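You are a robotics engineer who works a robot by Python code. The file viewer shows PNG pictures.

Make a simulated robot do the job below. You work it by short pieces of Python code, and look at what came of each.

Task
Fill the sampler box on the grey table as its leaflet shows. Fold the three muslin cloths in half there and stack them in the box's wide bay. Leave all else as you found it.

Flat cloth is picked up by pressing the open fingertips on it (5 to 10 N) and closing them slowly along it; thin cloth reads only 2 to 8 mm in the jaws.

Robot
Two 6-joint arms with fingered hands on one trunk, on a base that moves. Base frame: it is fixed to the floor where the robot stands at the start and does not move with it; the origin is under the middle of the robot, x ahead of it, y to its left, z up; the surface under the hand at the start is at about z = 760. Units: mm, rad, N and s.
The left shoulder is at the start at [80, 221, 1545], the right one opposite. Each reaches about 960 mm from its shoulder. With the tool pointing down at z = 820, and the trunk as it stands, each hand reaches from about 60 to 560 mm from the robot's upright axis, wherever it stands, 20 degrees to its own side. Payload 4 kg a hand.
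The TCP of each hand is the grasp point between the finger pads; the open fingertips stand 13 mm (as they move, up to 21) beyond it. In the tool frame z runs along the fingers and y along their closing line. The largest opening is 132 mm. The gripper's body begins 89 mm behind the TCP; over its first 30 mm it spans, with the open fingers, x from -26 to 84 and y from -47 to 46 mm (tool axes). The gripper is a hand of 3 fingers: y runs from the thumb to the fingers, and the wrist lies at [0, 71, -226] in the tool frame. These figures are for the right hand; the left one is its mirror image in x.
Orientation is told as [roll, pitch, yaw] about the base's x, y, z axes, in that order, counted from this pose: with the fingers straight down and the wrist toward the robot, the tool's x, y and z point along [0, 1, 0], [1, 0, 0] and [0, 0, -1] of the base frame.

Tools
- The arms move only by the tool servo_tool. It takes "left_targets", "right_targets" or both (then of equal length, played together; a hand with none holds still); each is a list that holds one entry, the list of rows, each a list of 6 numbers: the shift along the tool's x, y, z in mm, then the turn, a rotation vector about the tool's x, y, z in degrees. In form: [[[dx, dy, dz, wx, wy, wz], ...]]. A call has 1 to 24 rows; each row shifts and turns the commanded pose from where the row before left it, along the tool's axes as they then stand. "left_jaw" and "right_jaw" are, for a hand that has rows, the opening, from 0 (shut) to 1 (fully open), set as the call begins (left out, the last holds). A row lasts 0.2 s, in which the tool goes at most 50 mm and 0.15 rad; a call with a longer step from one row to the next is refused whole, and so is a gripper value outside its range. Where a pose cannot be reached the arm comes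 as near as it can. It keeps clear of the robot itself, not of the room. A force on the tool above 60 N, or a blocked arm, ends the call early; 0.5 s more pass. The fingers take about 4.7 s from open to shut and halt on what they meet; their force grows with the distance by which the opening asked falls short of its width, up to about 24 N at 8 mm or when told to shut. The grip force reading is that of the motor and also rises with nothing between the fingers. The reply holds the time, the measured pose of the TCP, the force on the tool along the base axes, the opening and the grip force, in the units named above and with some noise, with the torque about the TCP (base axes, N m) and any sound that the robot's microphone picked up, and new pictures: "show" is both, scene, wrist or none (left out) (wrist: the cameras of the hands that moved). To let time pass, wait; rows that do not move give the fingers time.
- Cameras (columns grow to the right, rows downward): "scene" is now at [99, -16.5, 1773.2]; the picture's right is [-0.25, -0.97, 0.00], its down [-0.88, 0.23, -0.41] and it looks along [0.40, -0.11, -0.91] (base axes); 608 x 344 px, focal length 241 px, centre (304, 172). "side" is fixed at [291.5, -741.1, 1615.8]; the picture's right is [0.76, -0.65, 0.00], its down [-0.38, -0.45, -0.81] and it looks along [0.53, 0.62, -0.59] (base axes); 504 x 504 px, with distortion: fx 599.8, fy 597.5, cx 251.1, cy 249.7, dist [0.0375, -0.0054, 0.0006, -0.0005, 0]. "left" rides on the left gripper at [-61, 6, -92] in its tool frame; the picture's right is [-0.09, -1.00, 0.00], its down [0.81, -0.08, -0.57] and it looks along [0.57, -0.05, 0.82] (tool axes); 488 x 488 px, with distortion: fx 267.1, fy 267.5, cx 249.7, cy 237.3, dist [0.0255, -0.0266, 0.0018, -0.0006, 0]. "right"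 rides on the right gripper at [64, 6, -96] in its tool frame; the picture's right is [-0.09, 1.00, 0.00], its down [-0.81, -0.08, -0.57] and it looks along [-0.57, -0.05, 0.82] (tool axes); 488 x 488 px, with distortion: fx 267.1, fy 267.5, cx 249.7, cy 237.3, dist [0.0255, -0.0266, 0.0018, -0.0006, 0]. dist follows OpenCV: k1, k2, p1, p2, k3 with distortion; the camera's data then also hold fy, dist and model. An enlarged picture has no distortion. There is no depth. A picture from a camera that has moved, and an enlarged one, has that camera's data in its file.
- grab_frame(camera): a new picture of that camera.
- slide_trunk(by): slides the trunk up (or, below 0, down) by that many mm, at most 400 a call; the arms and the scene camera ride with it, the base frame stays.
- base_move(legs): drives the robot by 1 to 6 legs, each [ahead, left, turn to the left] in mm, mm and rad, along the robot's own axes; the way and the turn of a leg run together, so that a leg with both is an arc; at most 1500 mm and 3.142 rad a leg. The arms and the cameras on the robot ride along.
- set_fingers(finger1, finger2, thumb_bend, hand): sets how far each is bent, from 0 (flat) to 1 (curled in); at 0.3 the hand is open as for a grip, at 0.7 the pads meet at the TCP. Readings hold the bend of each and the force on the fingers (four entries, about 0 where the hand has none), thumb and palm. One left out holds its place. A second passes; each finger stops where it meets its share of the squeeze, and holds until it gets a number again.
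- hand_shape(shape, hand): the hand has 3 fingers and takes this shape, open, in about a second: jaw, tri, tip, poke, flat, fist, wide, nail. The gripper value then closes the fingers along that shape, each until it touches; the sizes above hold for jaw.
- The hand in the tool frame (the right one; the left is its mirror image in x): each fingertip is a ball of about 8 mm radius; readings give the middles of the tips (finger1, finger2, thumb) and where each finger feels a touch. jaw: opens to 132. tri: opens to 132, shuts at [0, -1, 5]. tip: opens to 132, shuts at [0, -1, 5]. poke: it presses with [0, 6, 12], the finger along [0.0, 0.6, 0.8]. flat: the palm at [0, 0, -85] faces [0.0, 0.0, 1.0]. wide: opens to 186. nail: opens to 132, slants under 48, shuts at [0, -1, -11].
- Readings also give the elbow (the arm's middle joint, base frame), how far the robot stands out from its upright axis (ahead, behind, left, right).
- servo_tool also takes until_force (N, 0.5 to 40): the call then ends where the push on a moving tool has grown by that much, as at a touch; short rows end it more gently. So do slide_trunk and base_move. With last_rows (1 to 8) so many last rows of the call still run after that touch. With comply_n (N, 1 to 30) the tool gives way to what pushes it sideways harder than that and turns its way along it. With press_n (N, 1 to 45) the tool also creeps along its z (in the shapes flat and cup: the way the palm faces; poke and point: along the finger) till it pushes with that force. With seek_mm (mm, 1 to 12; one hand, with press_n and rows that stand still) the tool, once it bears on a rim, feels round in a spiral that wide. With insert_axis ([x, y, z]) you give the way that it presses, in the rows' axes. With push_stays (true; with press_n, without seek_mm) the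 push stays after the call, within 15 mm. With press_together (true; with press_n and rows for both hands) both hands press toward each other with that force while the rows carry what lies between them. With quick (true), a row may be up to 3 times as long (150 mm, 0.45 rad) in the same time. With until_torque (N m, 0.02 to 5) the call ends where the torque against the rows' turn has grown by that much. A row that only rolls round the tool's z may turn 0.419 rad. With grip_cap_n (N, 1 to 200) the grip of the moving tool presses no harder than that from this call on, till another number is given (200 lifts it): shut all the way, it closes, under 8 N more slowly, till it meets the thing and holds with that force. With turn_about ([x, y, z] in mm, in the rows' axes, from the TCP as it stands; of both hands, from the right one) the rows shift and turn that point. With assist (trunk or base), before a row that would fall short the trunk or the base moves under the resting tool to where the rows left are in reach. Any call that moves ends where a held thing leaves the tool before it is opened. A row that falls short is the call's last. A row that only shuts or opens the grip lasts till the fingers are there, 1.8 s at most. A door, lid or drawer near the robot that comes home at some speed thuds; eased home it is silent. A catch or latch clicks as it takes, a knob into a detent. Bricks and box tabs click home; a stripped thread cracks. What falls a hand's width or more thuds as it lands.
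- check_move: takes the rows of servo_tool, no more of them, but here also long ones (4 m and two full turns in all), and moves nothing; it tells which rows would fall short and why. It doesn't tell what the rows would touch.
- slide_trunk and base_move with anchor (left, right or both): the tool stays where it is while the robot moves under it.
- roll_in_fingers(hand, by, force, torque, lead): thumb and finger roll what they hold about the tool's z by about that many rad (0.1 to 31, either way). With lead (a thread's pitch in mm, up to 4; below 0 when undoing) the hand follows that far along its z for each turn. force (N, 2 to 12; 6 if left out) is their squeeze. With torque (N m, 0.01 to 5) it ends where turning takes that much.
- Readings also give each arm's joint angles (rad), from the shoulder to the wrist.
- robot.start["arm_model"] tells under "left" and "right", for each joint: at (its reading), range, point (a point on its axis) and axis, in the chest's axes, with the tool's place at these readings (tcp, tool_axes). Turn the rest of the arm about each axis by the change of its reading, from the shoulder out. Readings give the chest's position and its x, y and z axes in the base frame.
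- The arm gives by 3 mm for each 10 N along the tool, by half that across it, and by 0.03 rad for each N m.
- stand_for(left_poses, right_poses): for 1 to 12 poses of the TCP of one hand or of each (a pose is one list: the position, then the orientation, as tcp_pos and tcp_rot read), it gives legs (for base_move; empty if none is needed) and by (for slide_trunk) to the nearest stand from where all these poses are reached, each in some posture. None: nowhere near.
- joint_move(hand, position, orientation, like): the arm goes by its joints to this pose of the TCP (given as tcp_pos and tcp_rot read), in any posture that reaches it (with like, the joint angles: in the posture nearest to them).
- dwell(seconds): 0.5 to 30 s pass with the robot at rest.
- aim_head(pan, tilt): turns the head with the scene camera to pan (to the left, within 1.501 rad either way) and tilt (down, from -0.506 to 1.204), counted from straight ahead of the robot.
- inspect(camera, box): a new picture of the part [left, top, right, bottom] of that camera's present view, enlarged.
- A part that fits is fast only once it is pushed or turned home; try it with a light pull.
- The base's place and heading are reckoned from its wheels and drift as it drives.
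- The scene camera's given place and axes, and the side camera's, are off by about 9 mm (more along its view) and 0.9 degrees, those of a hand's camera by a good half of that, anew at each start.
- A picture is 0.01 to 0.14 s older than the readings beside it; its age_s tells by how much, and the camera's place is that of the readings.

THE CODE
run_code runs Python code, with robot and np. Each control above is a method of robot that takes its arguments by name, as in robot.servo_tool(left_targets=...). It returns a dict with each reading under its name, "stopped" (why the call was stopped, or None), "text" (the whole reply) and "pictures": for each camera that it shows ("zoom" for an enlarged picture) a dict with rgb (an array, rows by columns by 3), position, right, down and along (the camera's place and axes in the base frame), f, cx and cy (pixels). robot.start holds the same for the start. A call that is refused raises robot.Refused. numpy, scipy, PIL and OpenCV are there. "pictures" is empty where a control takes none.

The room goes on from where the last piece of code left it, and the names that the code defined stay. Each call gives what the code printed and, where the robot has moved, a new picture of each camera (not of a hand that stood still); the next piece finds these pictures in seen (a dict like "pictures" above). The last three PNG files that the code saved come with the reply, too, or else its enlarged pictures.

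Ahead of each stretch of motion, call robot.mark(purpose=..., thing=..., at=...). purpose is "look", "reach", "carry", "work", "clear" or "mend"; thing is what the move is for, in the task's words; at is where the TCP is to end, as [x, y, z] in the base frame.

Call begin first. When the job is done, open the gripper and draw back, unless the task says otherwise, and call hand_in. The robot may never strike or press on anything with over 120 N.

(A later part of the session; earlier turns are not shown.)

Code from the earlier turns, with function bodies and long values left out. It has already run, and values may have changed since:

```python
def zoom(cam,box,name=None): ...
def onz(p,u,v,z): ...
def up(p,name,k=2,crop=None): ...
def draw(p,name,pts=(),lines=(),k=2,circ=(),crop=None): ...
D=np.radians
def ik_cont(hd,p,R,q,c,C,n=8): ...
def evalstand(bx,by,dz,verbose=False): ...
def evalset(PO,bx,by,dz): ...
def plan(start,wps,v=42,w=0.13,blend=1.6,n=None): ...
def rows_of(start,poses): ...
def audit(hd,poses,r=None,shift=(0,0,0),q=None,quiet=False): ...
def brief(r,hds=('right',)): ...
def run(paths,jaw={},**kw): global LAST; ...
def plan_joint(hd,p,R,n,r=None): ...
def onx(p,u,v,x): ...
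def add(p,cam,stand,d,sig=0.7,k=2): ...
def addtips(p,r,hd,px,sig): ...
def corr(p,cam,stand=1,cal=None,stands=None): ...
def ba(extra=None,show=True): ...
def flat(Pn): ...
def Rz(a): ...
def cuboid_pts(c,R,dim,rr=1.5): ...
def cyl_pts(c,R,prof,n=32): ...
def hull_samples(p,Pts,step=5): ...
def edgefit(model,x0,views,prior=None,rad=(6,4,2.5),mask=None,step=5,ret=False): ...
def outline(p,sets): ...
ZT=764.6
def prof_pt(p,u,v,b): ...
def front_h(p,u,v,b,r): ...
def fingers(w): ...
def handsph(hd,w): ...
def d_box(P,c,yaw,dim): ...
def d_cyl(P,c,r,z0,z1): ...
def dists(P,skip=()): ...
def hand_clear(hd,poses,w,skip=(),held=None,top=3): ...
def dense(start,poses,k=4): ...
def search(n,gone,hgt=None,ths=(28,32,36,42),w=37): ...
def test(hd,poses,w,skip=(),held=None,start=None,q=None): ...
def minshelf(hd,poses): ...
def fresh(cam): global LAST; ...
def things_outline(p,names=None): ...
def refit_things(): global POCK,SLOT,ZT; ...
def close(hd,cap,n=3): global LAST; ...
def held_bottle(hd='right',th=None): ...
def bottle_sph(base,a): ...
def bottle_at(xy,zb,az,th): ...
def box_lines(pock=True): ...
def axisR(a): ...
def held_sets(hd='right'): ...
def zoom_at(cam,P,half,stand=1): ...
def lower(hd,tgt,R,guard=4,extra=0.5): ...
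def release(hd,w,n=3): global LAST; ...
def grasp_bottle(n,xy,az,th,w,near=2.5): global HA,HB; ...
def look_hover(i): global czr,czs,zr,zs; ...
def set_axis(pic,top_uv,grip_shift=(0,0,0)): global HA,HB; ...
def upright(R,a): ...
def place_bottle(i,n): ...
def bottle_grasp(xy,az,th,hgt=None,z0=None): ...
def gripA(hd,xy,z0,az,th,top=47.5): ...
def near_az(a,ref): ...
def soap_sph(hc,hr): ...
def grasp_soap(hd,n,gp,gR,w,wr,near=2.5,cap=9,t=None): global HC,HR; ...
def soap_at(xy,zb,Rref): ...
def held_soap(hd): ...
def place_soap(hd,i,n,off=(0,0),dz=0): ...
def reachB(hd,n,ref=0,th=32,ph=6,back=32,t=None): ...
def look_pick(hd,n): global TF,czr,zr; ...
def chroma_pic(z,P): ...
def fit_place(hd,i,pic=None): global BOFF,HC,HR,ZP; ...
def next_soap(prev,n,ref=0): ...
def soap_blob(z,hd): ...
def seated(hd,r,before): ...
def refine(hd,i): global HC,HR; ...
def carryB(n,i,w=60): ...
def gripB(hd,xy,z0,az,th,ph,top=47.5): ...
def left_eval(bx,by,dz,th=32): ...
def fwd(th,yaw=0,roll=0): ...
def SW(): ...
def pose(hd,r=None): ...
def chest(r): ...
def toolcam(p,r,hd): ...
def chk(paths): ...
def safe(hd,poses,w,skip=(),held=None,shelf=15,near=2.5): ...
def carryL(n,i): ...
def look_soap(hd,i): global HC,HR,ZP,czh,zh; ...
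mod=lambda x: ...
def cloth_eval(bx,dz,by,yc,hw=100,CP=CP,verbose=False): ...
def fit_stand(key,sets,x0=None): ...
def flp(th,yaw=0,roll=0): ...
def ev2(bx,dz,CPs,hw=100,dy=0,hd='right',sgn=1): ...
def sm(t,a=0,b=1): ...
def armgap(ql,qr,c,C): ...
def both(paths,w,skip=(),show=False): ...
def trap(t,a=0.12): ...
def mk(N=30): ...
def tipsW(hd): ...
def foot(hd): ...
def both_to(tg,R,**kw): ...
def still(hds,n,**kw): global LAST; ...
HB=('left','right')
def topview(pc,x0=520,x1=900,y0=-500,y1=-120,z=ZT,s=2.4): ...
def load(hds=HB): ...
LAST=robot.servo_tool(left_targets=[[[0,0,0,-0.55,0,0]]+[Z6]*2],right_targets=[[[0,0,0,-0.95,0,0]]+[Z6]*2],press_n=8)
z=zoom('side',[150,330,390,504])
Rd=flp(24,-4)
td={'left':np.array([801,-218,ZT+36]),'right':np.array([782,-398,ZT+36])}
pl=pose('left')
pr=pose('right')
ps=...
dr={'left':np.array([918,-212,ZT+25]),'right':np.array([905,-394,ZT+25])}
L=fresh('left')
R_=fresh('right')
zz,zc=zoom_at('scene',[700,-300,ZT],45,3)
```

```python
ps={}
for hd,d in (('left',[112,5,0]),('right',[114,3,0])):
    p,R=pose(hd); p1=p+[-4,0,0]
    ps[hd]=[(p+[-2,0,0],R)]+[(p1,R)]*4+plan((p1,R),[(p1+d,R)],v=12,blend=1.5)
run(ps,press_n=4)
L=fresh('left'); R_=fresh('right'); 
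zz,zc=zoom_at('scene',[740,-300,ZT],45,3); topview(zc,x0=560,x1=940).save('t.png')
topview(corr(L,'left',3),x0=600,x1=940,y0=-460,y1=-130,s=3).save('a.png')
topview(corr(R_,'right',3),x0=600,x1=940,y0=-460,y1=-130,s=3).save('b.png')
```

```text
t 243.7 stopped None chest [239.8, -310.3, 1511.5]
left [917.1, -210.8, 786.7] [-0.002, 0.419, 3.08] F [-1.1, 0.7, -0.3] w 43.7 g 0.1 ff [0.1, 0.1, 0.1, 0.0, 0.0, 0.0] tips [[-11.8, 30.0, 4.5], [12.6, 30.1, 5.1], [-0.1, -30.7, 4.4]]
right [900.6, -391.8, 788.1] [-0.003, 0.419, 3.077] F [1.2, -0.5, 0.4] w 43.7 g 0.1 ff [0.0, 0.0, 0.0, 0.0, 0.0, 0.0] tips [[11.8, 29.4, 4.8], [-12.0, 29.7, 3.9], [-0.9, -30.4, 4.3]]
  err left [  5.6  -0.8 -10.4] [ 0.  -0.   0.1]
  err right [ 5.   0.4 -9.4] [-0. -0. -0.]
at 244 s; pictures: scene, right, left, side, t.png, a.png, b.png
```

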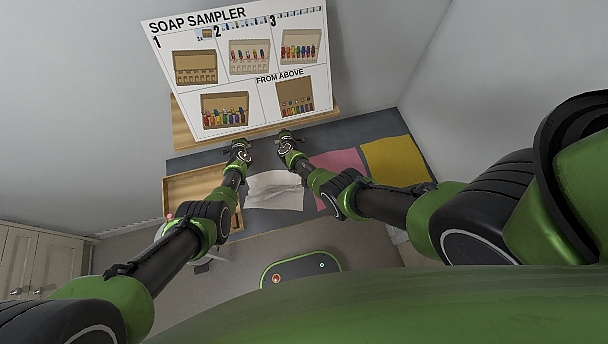

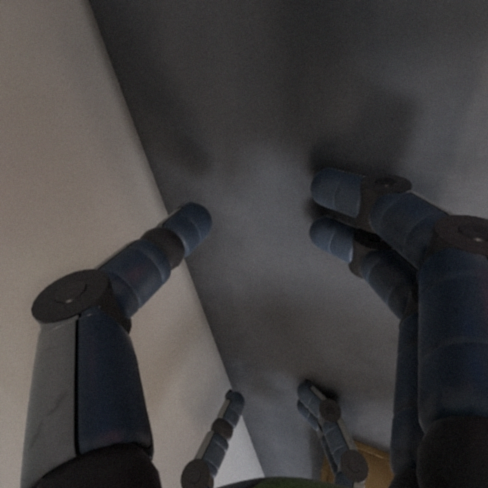

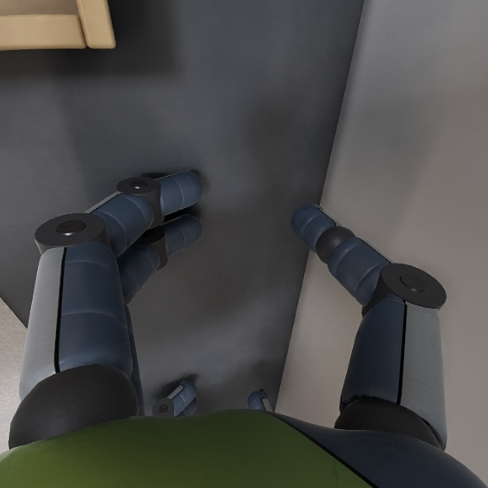

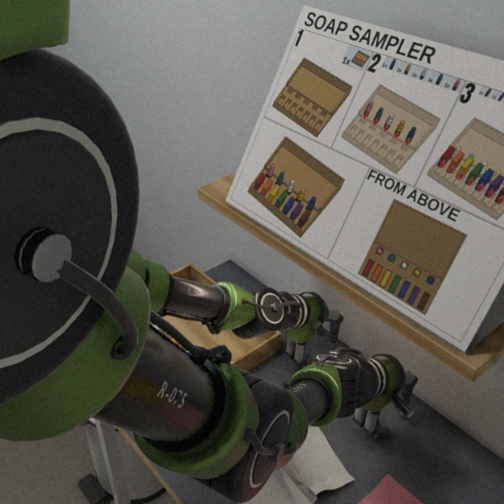

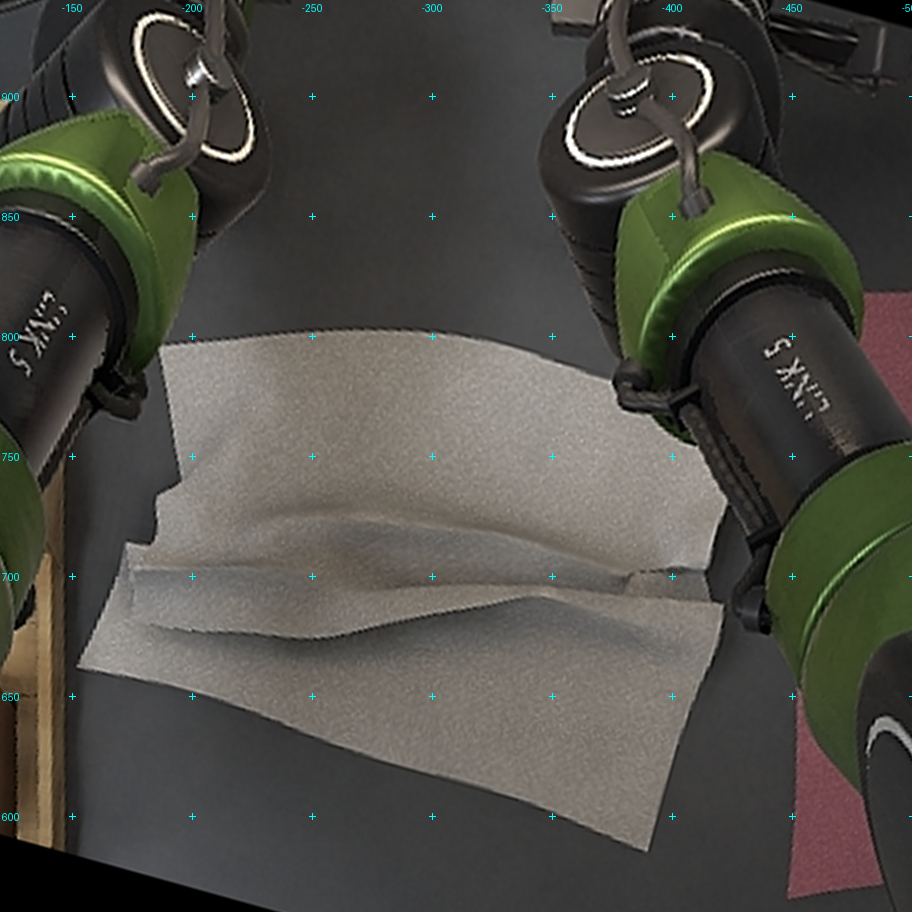

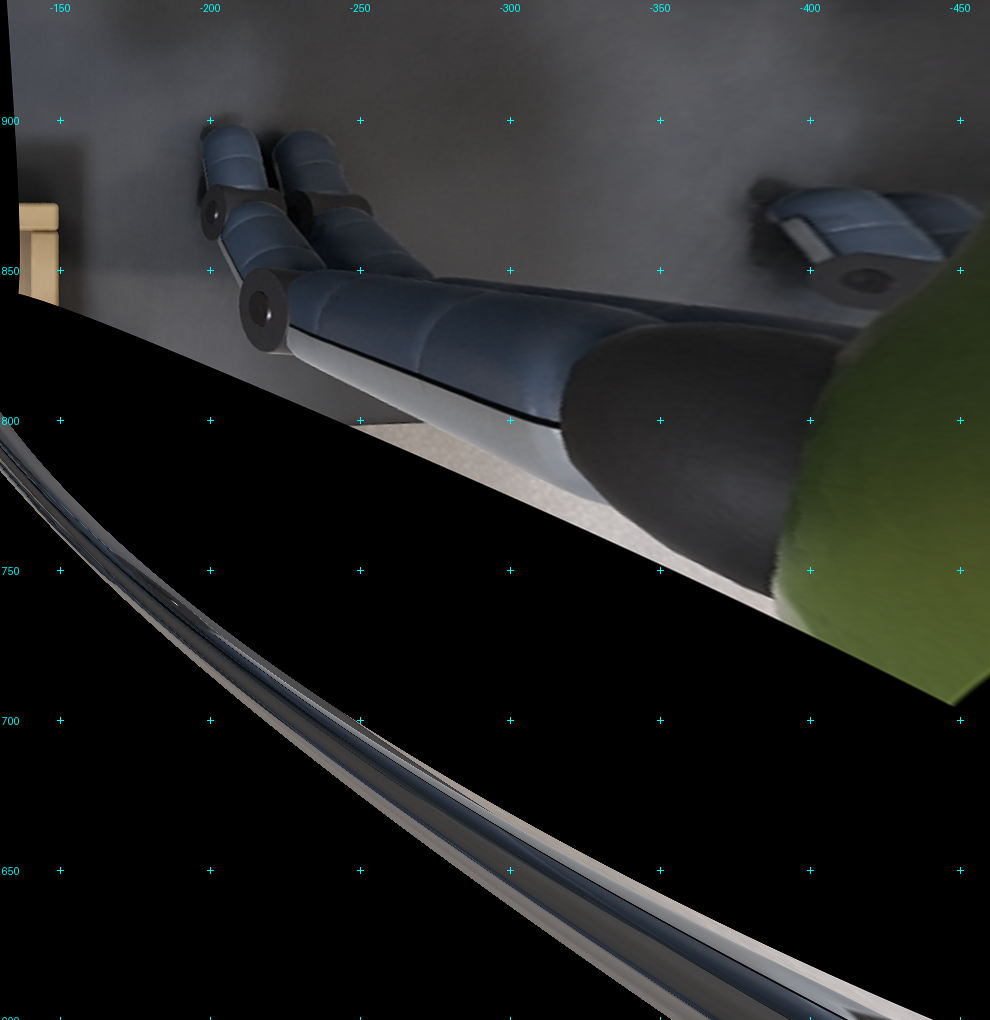

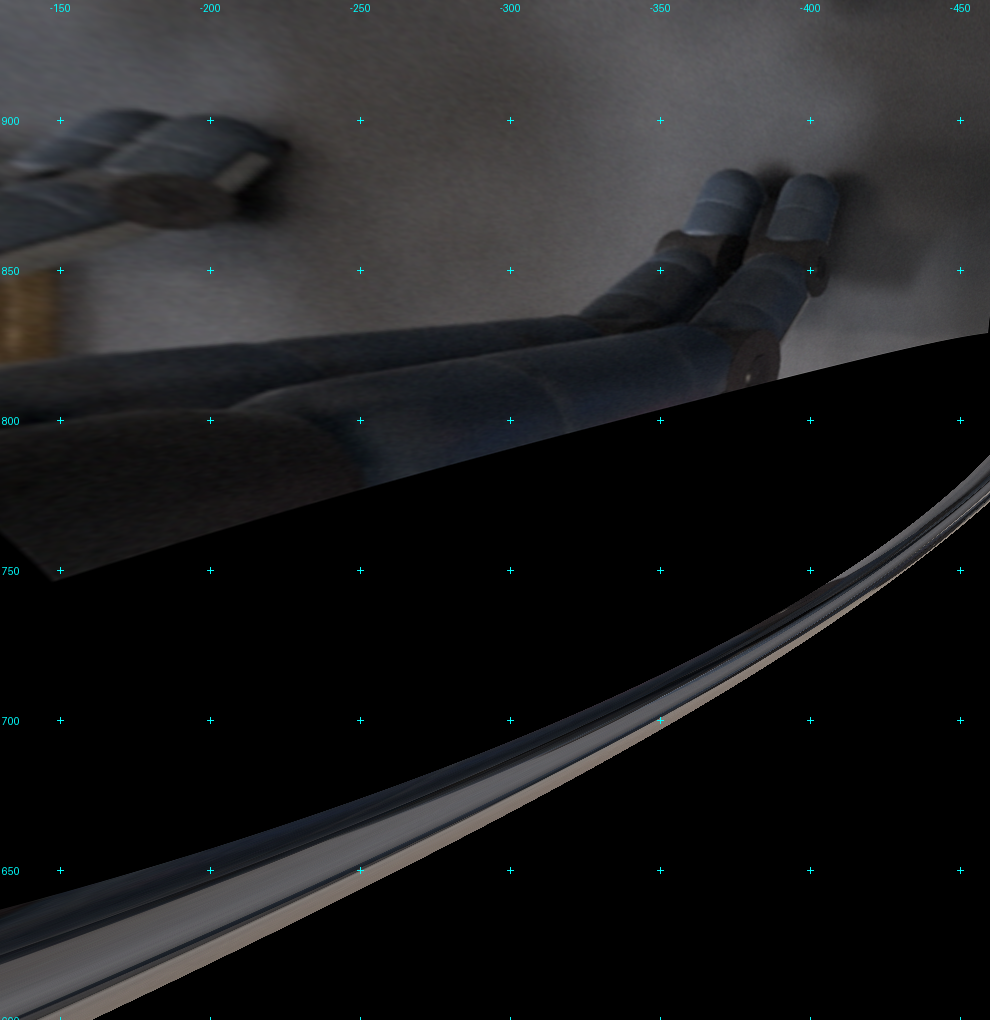

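```python
robot.mark(purpose='mend',thing='white muslin cloth',at=[788,-308,ZT+26])
td={'left':np.array([797,-219,ZT+27.5]),'right':np.array([778,-398,ZT+27.5])}
ps={hd:plan(pose(hd),[(pose(hd)[0]+[-30,0,10],Rd),(td[hd]+[12,0,12],Rd),(td[hd],Rd,9)],v=30,blend=1.2,n=7) for hd in HB}
if both(ps,44,skip=('table',)):
    run(ps); T0={hd:(np.array(LAST[hd+'_ft_force']),np.array(LAST[hd+'_wrist_torque'])) for hd in HB}
    r=still(HB,5,press_n=7); load()
L=fresh('left'); R_=fresh('right'); draw(corr(L,'left',3),'l.png',pts=foot('left')); draw(corr(R_,'right',3),'r.png',pts=foot('right'))
```

```text
rows 7 ikerr 0.0 margin 0.59 dq 0.51 armgap 64 {'shelf': 69, 'leaf': 97, 'wall': 74, 'wallR': 411}
   left step 28.5 0.1 [('wall', 26.0), ('box R', 40.6), ('box back', 41.7)]
   right step 28.7 0.1 [('wall', 43.6), ('box R', 214.5), ('box back', 214.8)]
   check_move True
t 245.7 stopped None chest [238.1, -310.3, 1511.5]
left [798.2, -216.1, 789.6] [-0.002, 0.417, 3.072] F [-0.8, 0.1, -0.8] w 43.7 g 0.0 ff [0.0, 0.0, 0.0, 0.0, 0.0, 0.0] tips [[-11.8, 30.0, 4.5], [12.6, 30.1, 5.1], [-0.1, -30.7, 4.4]]
right [780.8, -396.1, 790.0] [0.007, 0.415, 3.081] F [1.7, -0.7, 0.5] w 43.7 g 0.1 ff [0.0, 0.0, 0.0, 0.1, 0.0, 0.1] tips [[11.8, 29.4, 4.8], [-12.0, 29.7, 3.9], [-0.9, -30.4, 4.3]]
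  err left [-1.6  0.4  0.9] [ 0.1  0.1 -0.3]
  err right [-1.  -0.5  1.3] [-0.4  0.2  0. ]
t 247.3 stopped None chest [234.4, -310.2, 1511.7]
left [799.8, -216.4, 784.7] [-0.002, 0.412, 3.07] F [-5.8, 1.9, 9.8] w 44.1 g 0.0 ff [0.0, 0.0, 0.0, 0.1, 0.0, 0.0] tips [[-11.5, 28.8, 5.6], [12.1, 29.2, 5.0], [-0.1, -30.7, 4.4]]
right [782.9, -396.1, 785.3] [0.007, 0.412, 3.082] F [-2.8, -1.3, 8.7] w 43.9 g 0.1 ff [0.0, 0.0, 0.1, 0.0, 0.0, 0.1] tips [[11.8, 29.4, 4.8], [-12.0, 29.7, 3.9], [-0.9, -30.4, 4.3]]
  left F [-5.   1.8 10.6] centre of push x,y [-28.8   3.5] None
  right F [-4.5 -0.6  8.2] centre of push x,y [-27.   -7.6] None
at 247 s; pictures: scene, right, left, side, l.png, r.png
```

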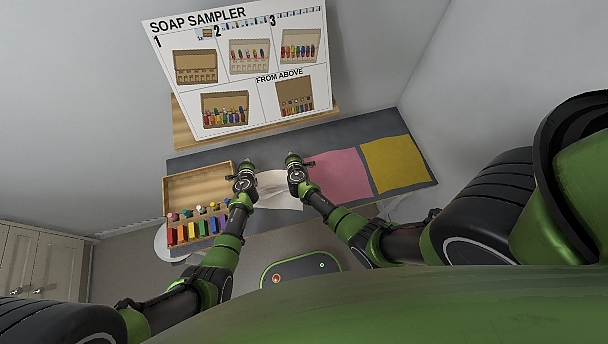

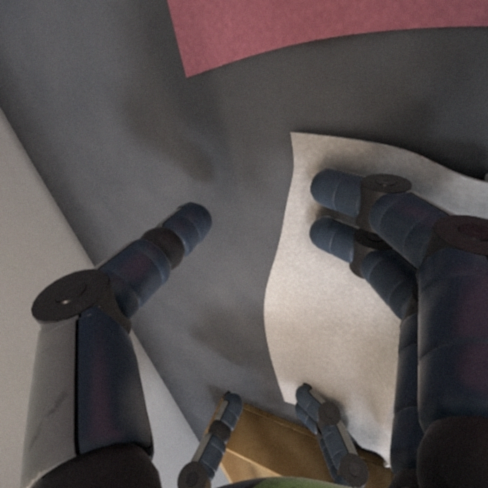

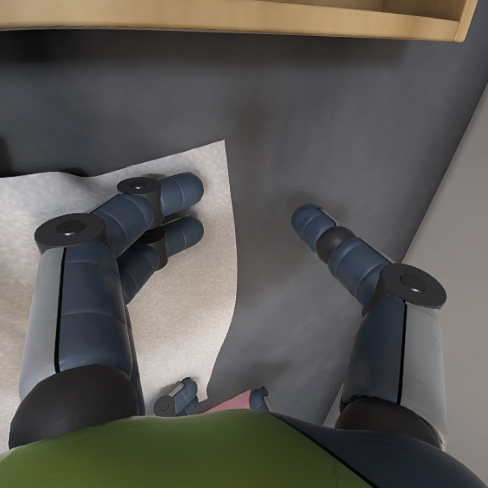

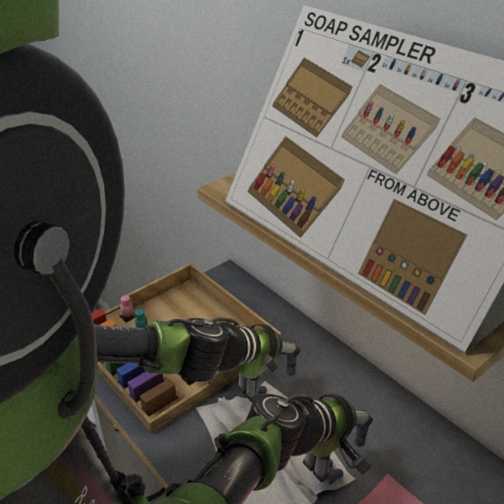

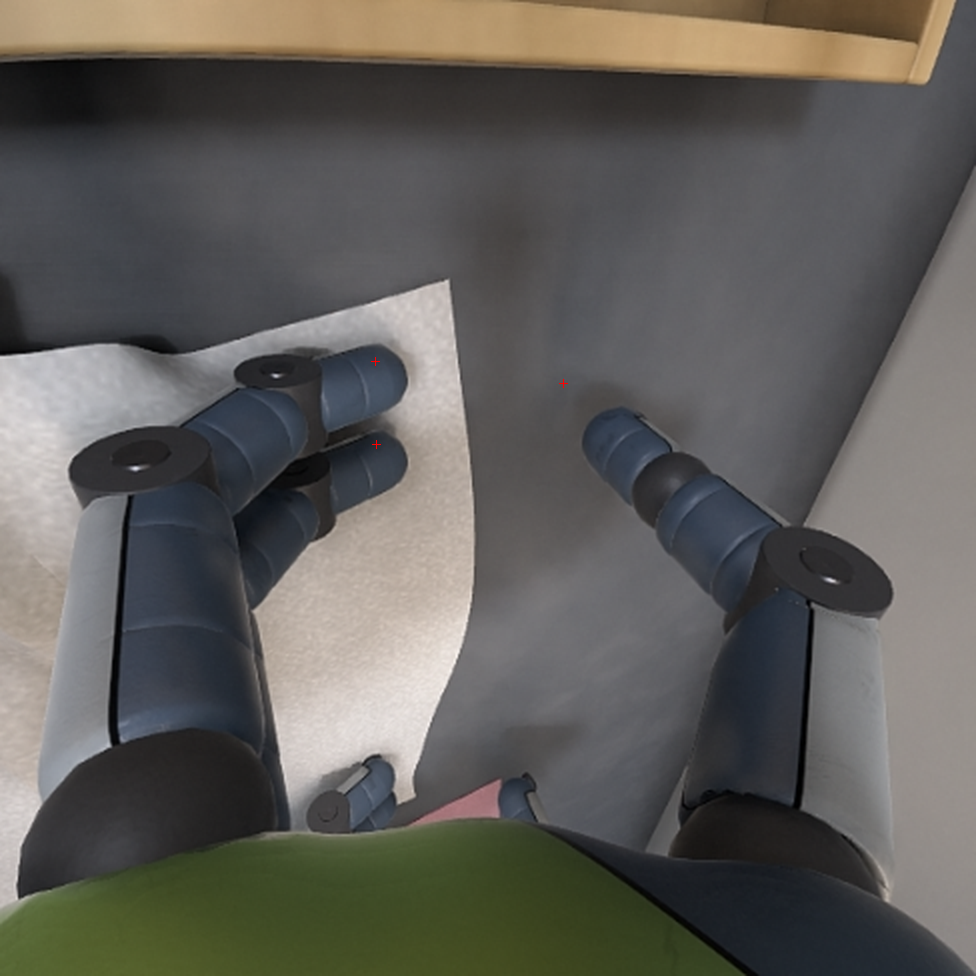

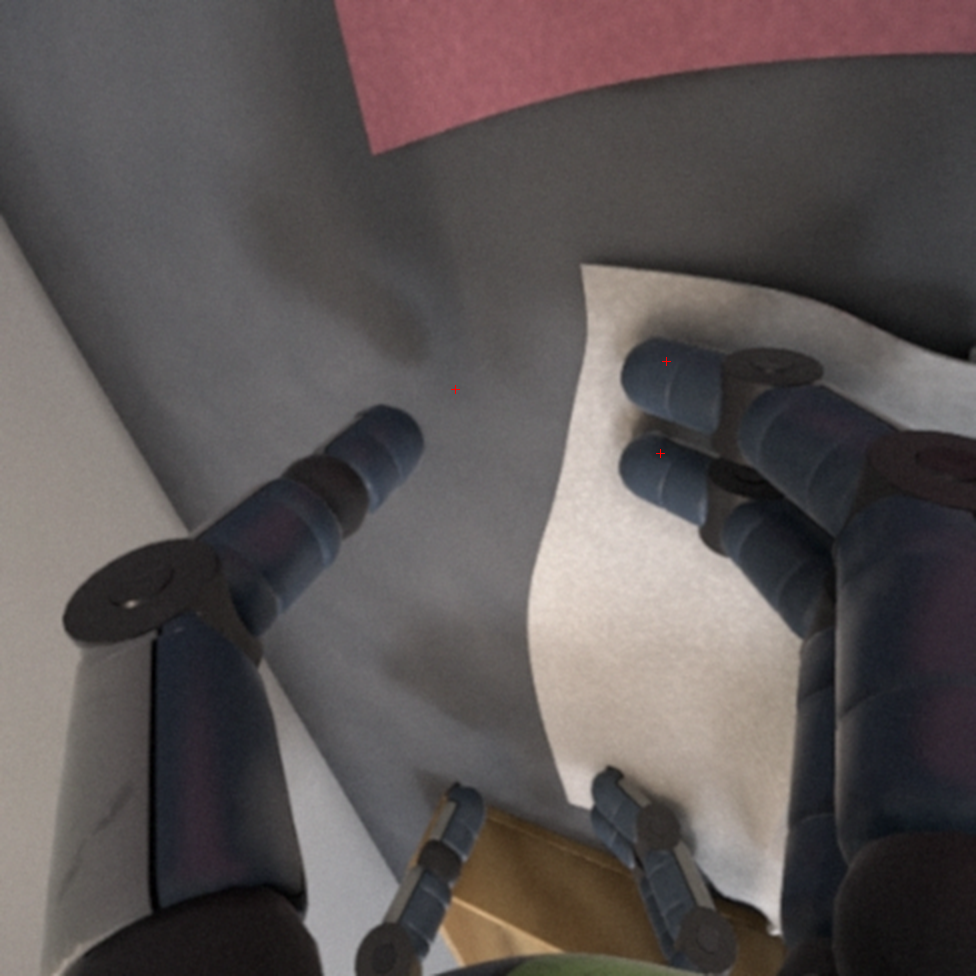

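```python
ps={hd:plan(pose(hd),[(pose(hd)[0]+d,pose(hd)[1])],v=11,blend=1.2) for hd,d in (('left',[56,3,0]),('right',[56,2,0]))}
run(ps,press_n=6); load()
L=fresh('left'); R_=fresh('right')
zz,zc=zoom_at('scene',[740,-300,ZT],45,3); topview(zc,x0=560,x1=940).save('t.png')
```

```text
t 249.3 stopped None chest [238.9, -310.3, 1511.5]
left [854.9, -212.2, 789.7] [-0.002, 0.417, 3.072] F [-1.0, 0.6, 0.0] w 43.1 g 0.1 ff [0.0, 0.1, 0.0, 0.0, 0.0, 0.1] tips [[-11.9, 30.5, 4.9], [11.6, 29.8, 5.5], [-0.1, -30.7, 4.4]]
right [837.7, -394.1, 788.2] [0.007, 0.415, 3.081] F [0.9, -1.1, 0.9] w 42.6 g 0.0 ff [0.1, 0.1, 0.0, 0.0, 0.1, 0.0] tips [[12.0, 30.6, 6.4], [-11.9, 29.6, 6.3], [-0.9, -30.4, 4.3]]
  err left [-0.9  0.9  5. ] [-0.  -0.3  0.1]
  err right [-1.2 -0.3  2.9] [-0.  -0.2 -0.1]
  left F [-0.2  0.5  0.8] centre of push x,y [-59.3 -95.6] None
  right F [-0.8 -0.4  0.4] centre of push x,y [140.8  50.4] None
at 249 s; pictures: scene, right, left, side, t.png
```

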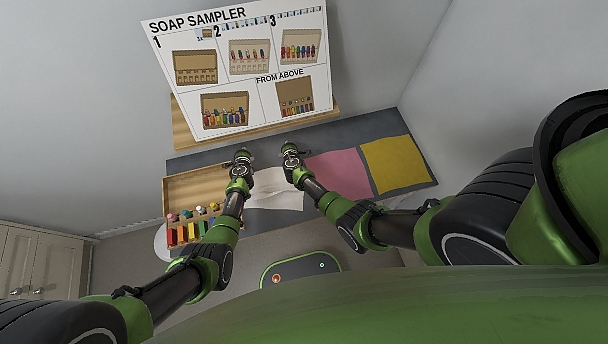

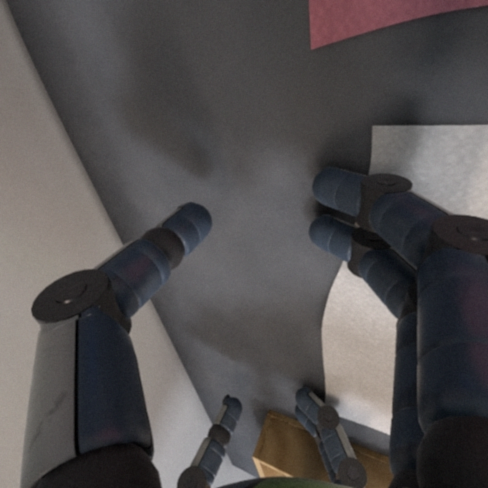

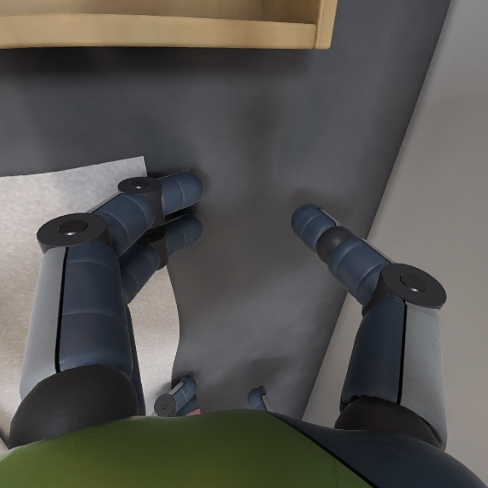

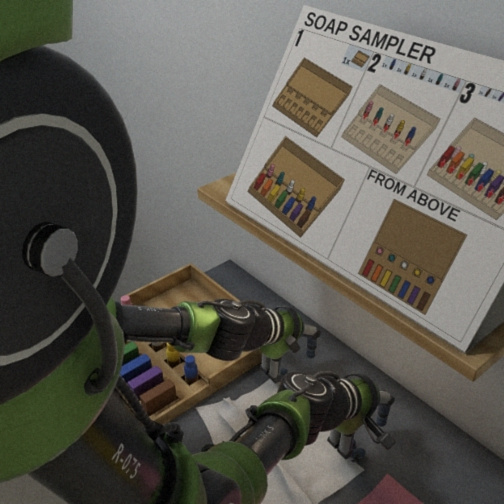

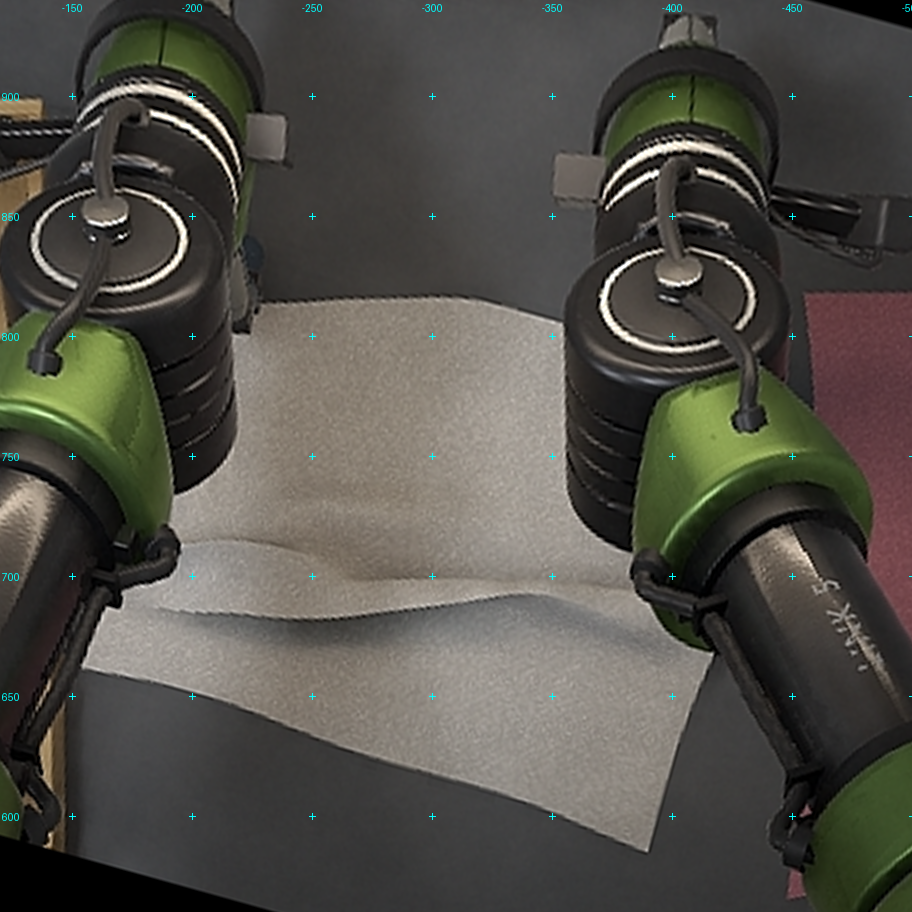

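```python
robot.mark(purpose='mend',thing='white muslin cloth',at=[665,-290,ZT+23])
Rn=flp(24,-11); off=Rn@np.array([0,30,5.]); print(off)
ct={'left':np.array([662,-214,0]),'right':np.array([617,-358,0])}
td={hd:np.r_[(ct[hd]-off)[:2],783.5+(hd=='right')*0.5] for hd in HB}
ps={hd:plan(pose(hd),[(pose(hd)[0]+[-30,0,30],Rd),(td[hd]+[8,0,36],Rn),(td[hd]+[0,0,7],Rn,18),(td[hd],Rn,3.5)],v=36,blend=1.2,n=12) for hd in HB}
dd={'left':np.array([-97,-17,0]),'right':np.array([-54,-21,0])}
both({hd:ps[hd]+plan(ps[hd][-1],[(td[hd]+dd[hd],Rd)],v=12,n=9) for hd in HB},44,skip=('table',))
print(td)
```

```text
[-24.9   4.8 -16.8]
rows 21 ikerr 0.0 margin 0.77 dq 0.29 armgap 32 {'shelf': 91, 'leaf': 119, 'wall': 132, 'wallR': 320}
   left step 28.8 1.6 [('box low', 38.5), ('blue bottle', 41.3), ('box R', 41.5)]
   right step 31.3 1.4 [('wall', 105.7), ('box low', 181.0), ('brown soap', 188.4)]
   check_move True
{'left': array([ 686.9, -218.8,  783.5]), 'right': array([ 641.9, -362.8,  784. ])}
at 249 s; pictures: scene, side
```

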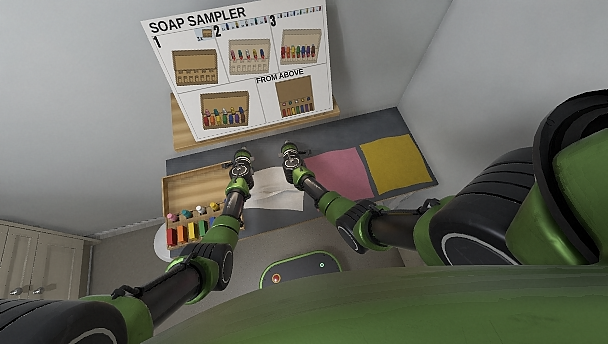

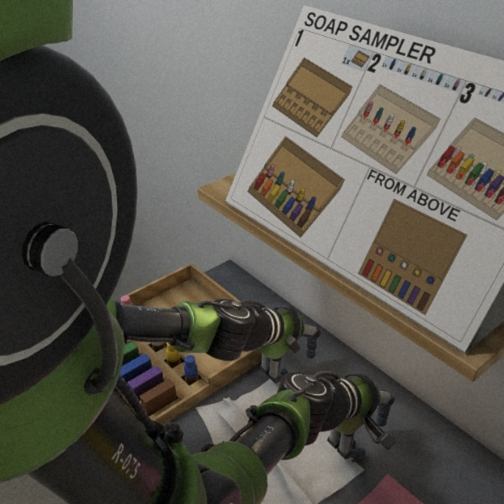

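```python
ct['right']=np.array([615,-366,0])
td={hd:np.r_[(ct[hd]-off)[:2],783.5+(hd=='right')*0.5] for hd in HB}
ps={hd:plan(pose(hd),[(pose(hd)[0]+[-30,0,30],Rd),(td[hd]+[8,0,36],Rn),(td[hd]+[0,0,7],Rn,18),(td[hd],Rn,3.5)],v=36,blend=1.2,n=12) for hd in HB}
if both(ps,44,skip=('table',)): run(ps); load()
L=fresh('left'); R_=fresh('right'); draw(corr(L,'left',3),'l.png',pts=foot('left')); draw(corr(R_,'right',3),'r.png',pts=foot('right'))
```

```text
rows 12 ikerr 0.0 margin 0.84 dq 0.29 armgap 43 {'shelf': 91, 'leaf': 119, 'wall': 132, 'wallR': 359}
   left step 28.8 1.6 [('box low', 38.5), ('blue bottle', 41.3), ('box R', 41.5)]
   right step 31.3 1.4 [('wall', 105.7), ('box low', 188.9), ('brown soap', 196.1)]
   check_move True
t 252.3 stopped None chest [235.4, -310.2, 1511.7]
left [688.4, -217.8, 784.8] [0.0, 0.419, 2.958] F [-2.1, 1.0, 6.4] w 42.9 g 0.1 ff [0.0, 0.0, 0.0, 0.0, 0.0, 0.1] tips [[-11.8, 29.2, 5.6], [11.3, 28.9, 5.2], [-0.1, -30.7, 4.4]]
right [642.1, -368.3, 785.2] [-0.002, 0.417, 2.955] F [-0.1, -0.8, 5.5] w 42.4 g 0.1 ff [0.1, 0.0, 0.0, 0.0, 0.1, 0.1] tips [[11.7, 29.3, 5.6], [-12.4, 29.4, 4.5], [-0.9, -30.4, 4.3]]
  err left [-1.3 -0.8  1.3] [-0.  -0.   0.1]
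  err right [-1.5  1.   1.2] [0.1 0.1 0. ]
  left F [-1.3  0.9  7.2] centre of push x,y [-36.5   5.3] None
  right F [-1.8 -0.1  5. ] centre of push x,y [-23.3  -3.7] None
at 252 s; pictures: scene, right, left, side, l.png, r.png
```

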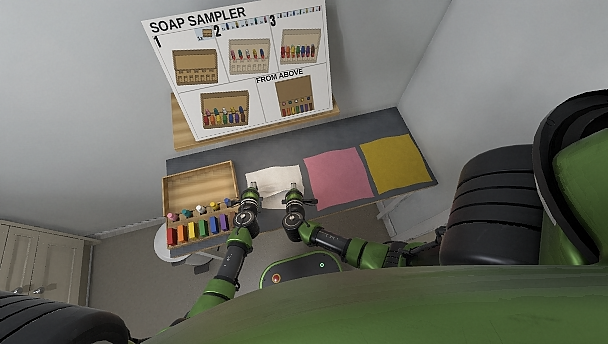

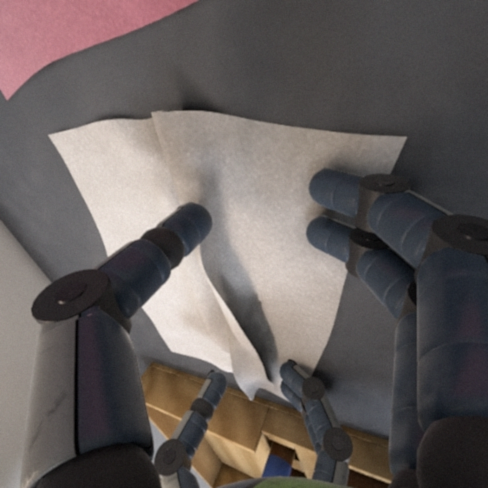

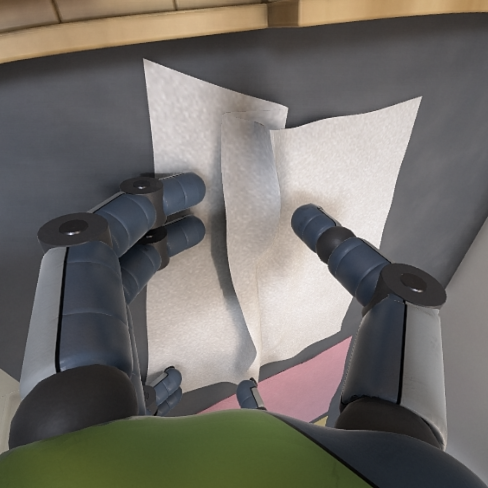

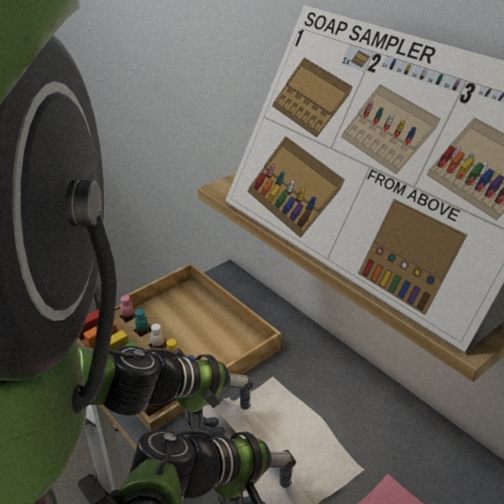

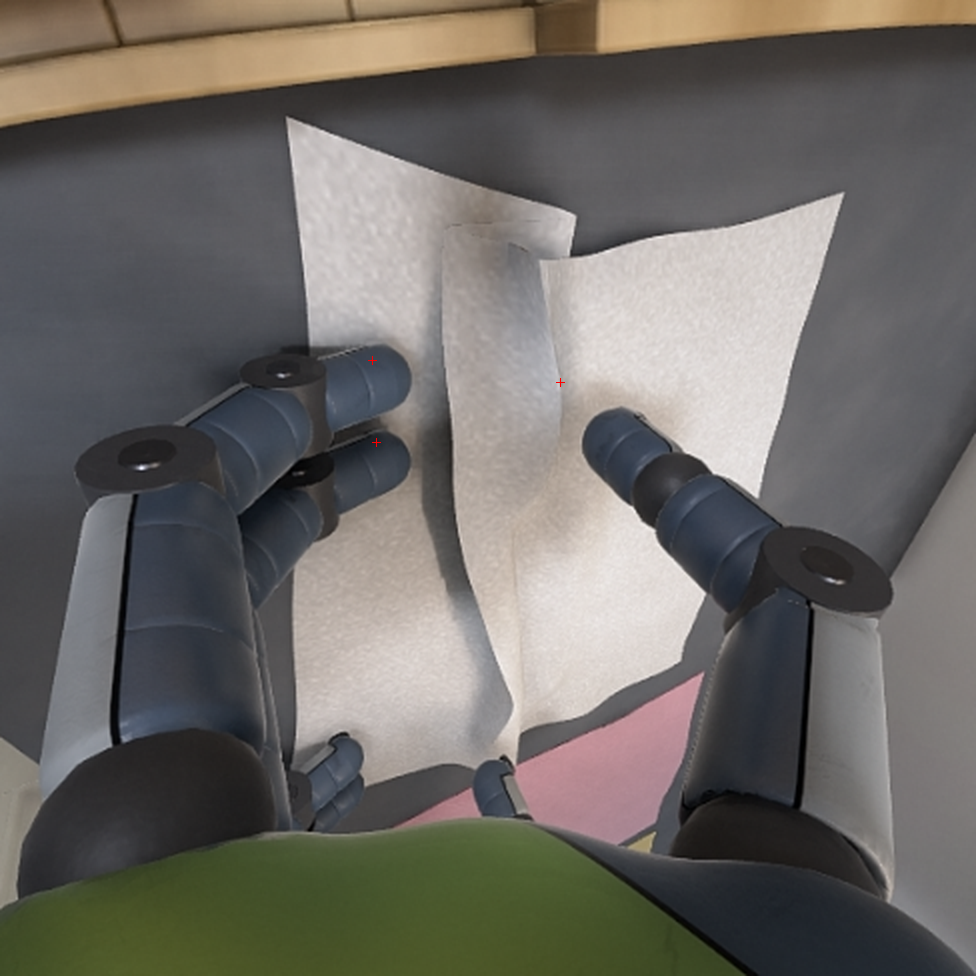

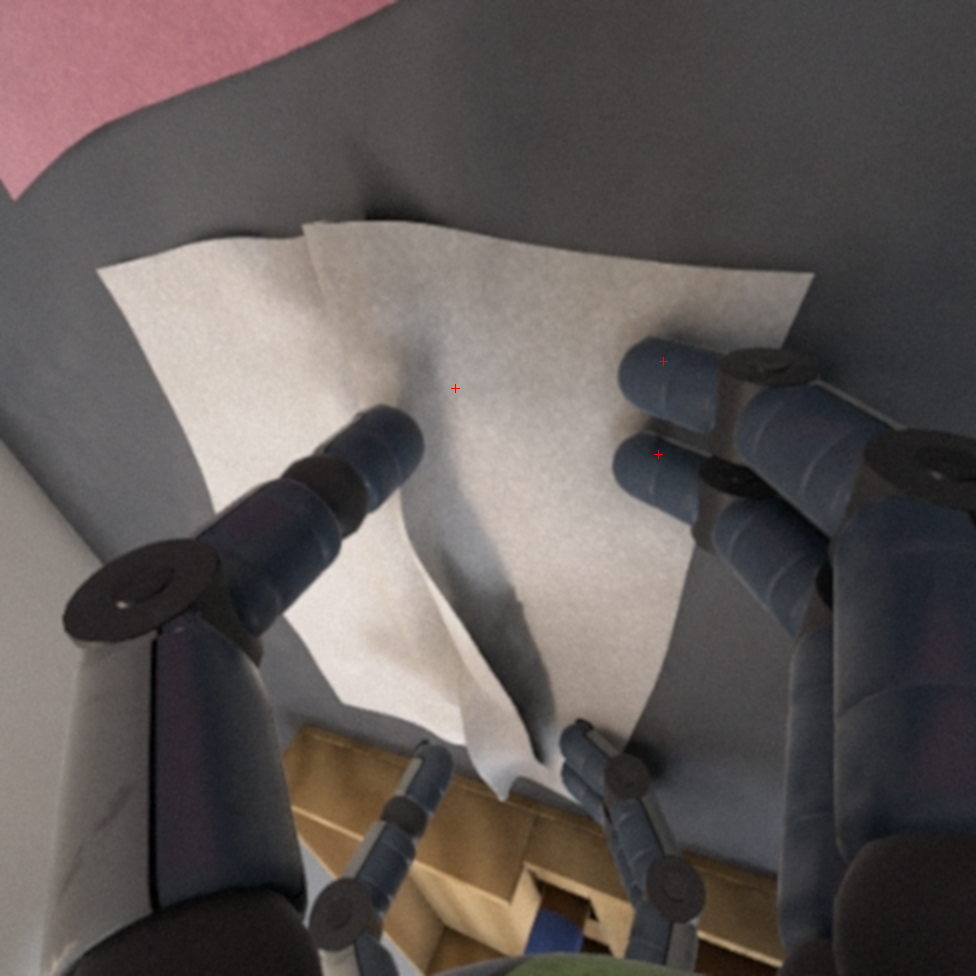

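```python
dd={'left':np.array([-97,-15,0]),'right':np.array([-52,-19,0])}
ps={hd:plan(pose(hd),[(pose(hd)[0]+dd[hd],Rz(D(6))@pose(hd)[1])],v=10,blend=1.2,n=11) for hd in HB}
if both(ps,44,skip=('table',)): run(ps); load()
L=fresh('left'); R_=fresh('right')
zz,zc=zoom_at('scene',[700,-300,ZT],45,3); topview(zc).save('t.png')
```

```text
rows 11 ikerr 0.0 margin 0.76 dq 0.05 armgap 38 {'shelf': 205, 'leaf': 230, 'wall': 295, 'wallR': 320}
   left step 10.0 0.6 [('box low', 39.9), ('blue bottle', 43.8), ('brown soap', 46.1)]
   right step 6.1 0.7 [('box low', 188.3), ('brown soap', 195.9), ('box R', 207.6)]
   check_move True
t 255.1 stopped None chest [236.9, -310.0, 1511.6]
left [594.0, -233.4, 785.7] [0.0, 0.422, 3.06] F [3.5, 1.9, 6.2] w 43.3 g 0.2 ff [0.0, 0.0, 0.0, 0.0, 0.0, 0.1] tips [[-11.8, 29.7, 4.9], [11.3, 28.9, 5.2], [-0.1, -30.7, 4.4]]
right [592.5, -385.9, 785.6] [-0.007, 0.424, 3.054] F [5.6, 0.4, 6.5] w 42.6 g 0.0 ff [0.0, 0.1, 0.0, 0.0, 0.1, 0.0] tips [[11.7, 29.3, 5.6], [-12.4, 29.4, 4.5], [-0.9, -30.4, 4.3]]
  err left [ 2.5 -0.   0.9] [-0.  -0.2 -0.2]
  err right [2.3 1.7 0.4] [ 0.2 -0.4 -0.2]
  left F [4.3 1.8 7. ] centre of push x,y [-23.7  -4.8] None
  right F [3.9 1.1 6. ] centre of push x,y [-20.1  -5.7] None
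at 255 s; pictures: scene, right, left, side, t.png
```

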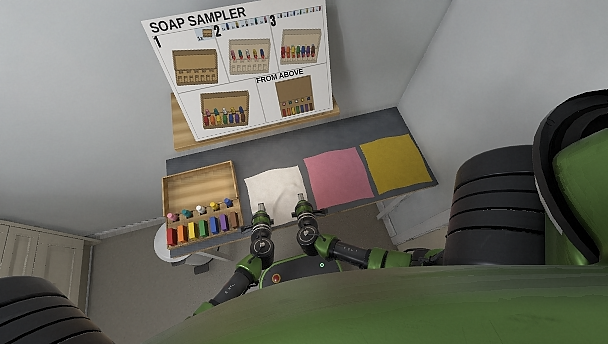

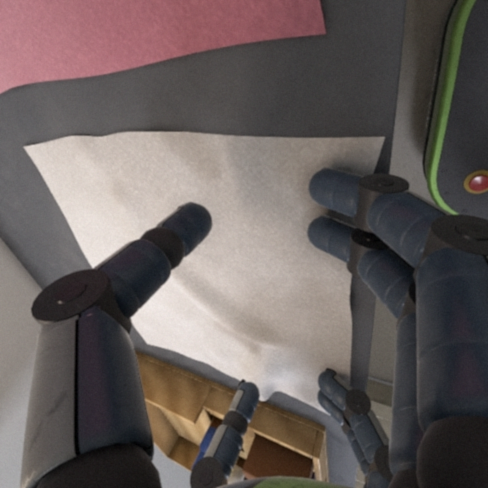

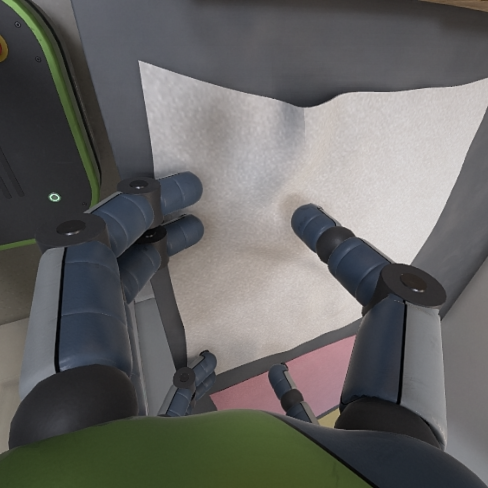

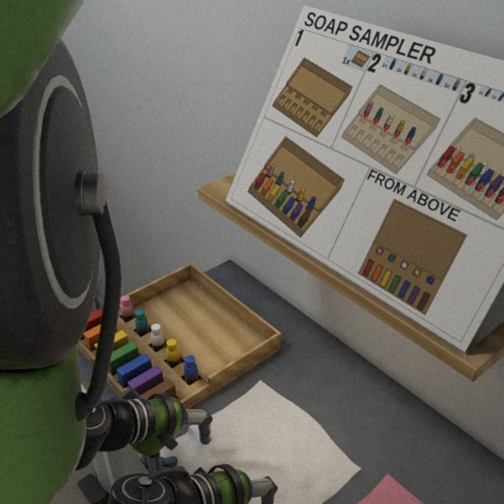

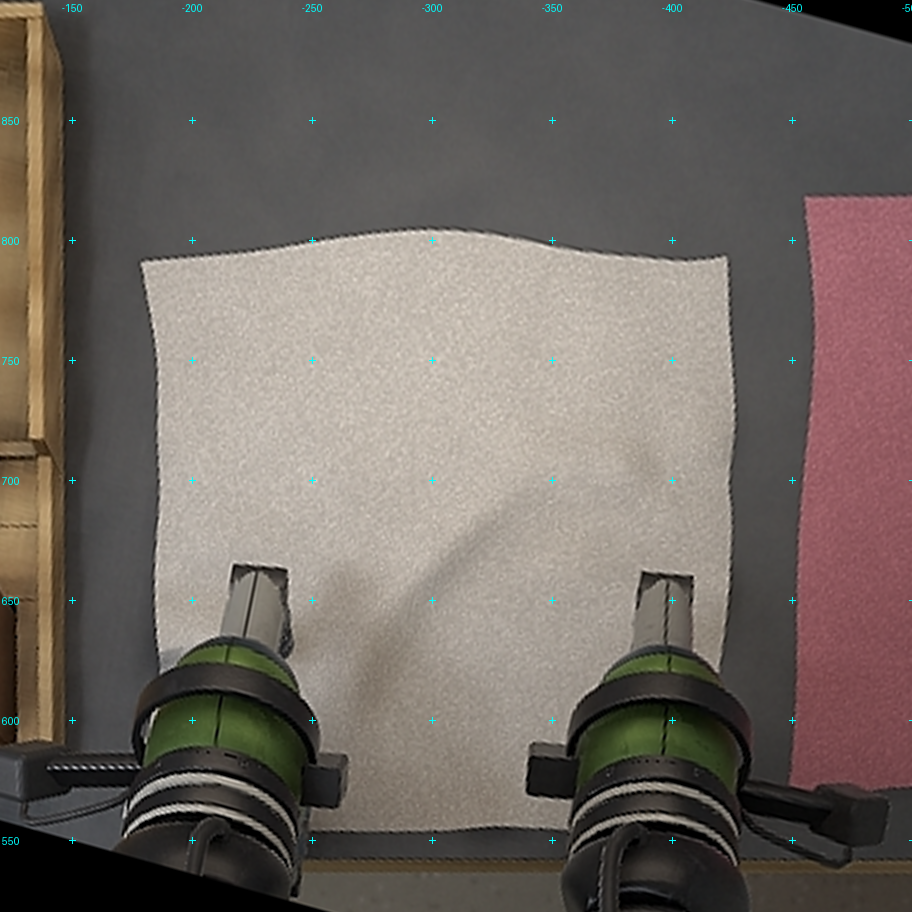

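```python
Lc=corr(L,'left',3); Rc=corr(R_,'right',3)
print('NL',onz(Lc,139,60,ZT),'NR',onz(Rc,385,136,ZT),'FR',onz(Rc,23,146,ZT))
robot.mark(purpose='reach',thing='white muslin cloth',at=[670,-303,775])
tgm={'left':np.array([669,-214,ZT+17]),'right':np.array([670,-394,ZT+17])}
Rp={'left':flp(0.5,0),'right':flp(-0.1,0)}
ps={hd:plan(pose(hd),[(pose(hd)[0]+[0,0,14],pose(hd)[1],10),(tgm[hd]+[-12,0,20],flp(4,0)),(tgm[hd]+[0,0,5],Rp[hd],14),(tgm[hd],Rp[hd],5)],v=24,w=0.11,blend=1.0,n=9) for hd in HB}
if both(ps,46,skip=('table',)):
    run(ps,jaw={'left':48/132,'right':48/132}); T0={hd:(np.array(LAST[hd+'_ft_force']),np.array(LAST[hd+'_wrist_torque'])) for hd in HB}
    r=still(HB,6,press_n=8); load()
L=fresh('left'); R_=fresh('right')
topview(corr(L,'left',3),x0=530,x1=830,y0=-450,y1=-150,s=3).save('a.png')
topview(corr(R_,'right',3),x0=530,x1=830,y0=-450,y1=-150,s=3).save('b.png')
```

```text
NL [ 557.3 -172.8  761.2] NR [ 544.  -413.9  761.2] FR [ 792.5 -424.1  761.2]
rows 9 ikerr 0.0 margin 0.52 dq 0.3 armgap 37 {'shelf': 134, 'leaf': 155, 'wall': 262, 'wallR': 317}
   left step 18.8 5.7 [('blue bottle', 43.0), ('box low', 44.4), ('brown soap', 54.3)]
   right step 18.8 5.7 [('box low', 212.5), ('box R', 217.6), ('brown soap', 220.1)]
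   check_move True
t 257.6 stopped None chest [237.8, -310.3, 1511.5]
left [670.3, -211.7, 775.6] [0.002, 0.007, -3.136] F [-0.7, 0.3, 0.3] w 48.3 g 0.0 ff [0.1, 0.0, 0.0, 0.1, 0.0, 0.1] tips [[-11.5, 32.0, 4.7], [11.9, 32.8, 5.1], [0.0, -32.7, 3.7]]
right [672.8, -393.5, 775.9] [-0.002, -0.003, -3.136] F [0.8, -0.3, 0.2] w 47.9 g 0.1 ff [0.1, 0.1, 0.0, 0.1, 0.1, 0.0] tips [[12.2, 33.8, 5.6], [-11.3, 32.3, 5.0], [0.0, -33.1, 4.3]]
  err left [-1.4  0.6 -2.6] [-0.1  0.1 -0. ]
  err right [-1.  -1.2 -2.3] [ 0.1  0.1 -0. ]
t 259.2 stopped None chest [235.5, -310.1, 1511.6]
left [670.3, -211.8, 775.2] [0.002, 0.002, -3.138] F [-2.0, 1.9, 7.3] w 47.7 g 0.1 ff [0.0, 0.0, 0.1, 0.0, 0.0, 0.1] tips [[-11.5, 32.0, 4.7], [13.0, 32.3, 5.5], [0.0, -32.7, 3.7]]
right [672.5, -393.3, 774.8] [0.0, -0.005, -3.136] F [-2.2, -0.4, 9.4] w 47.7 g 0.1 ff [0.0, 0.0, 0.0, 0.1, 0.0, 0.1] tips [[12.2, 33.8, 5.6], [-11.3, 32.3, 5.0], [0.0, -33.1, 4.3]]
  left F [-1.3  1.6  7. ] centre of push x,y [-41.9  -0.1] None
  right F [-3.  -0.1  9.2] centre of push x,y [  1.  -10.7] None
at 259 s; pictures: scene, right, left, side, a.png, b.png
```

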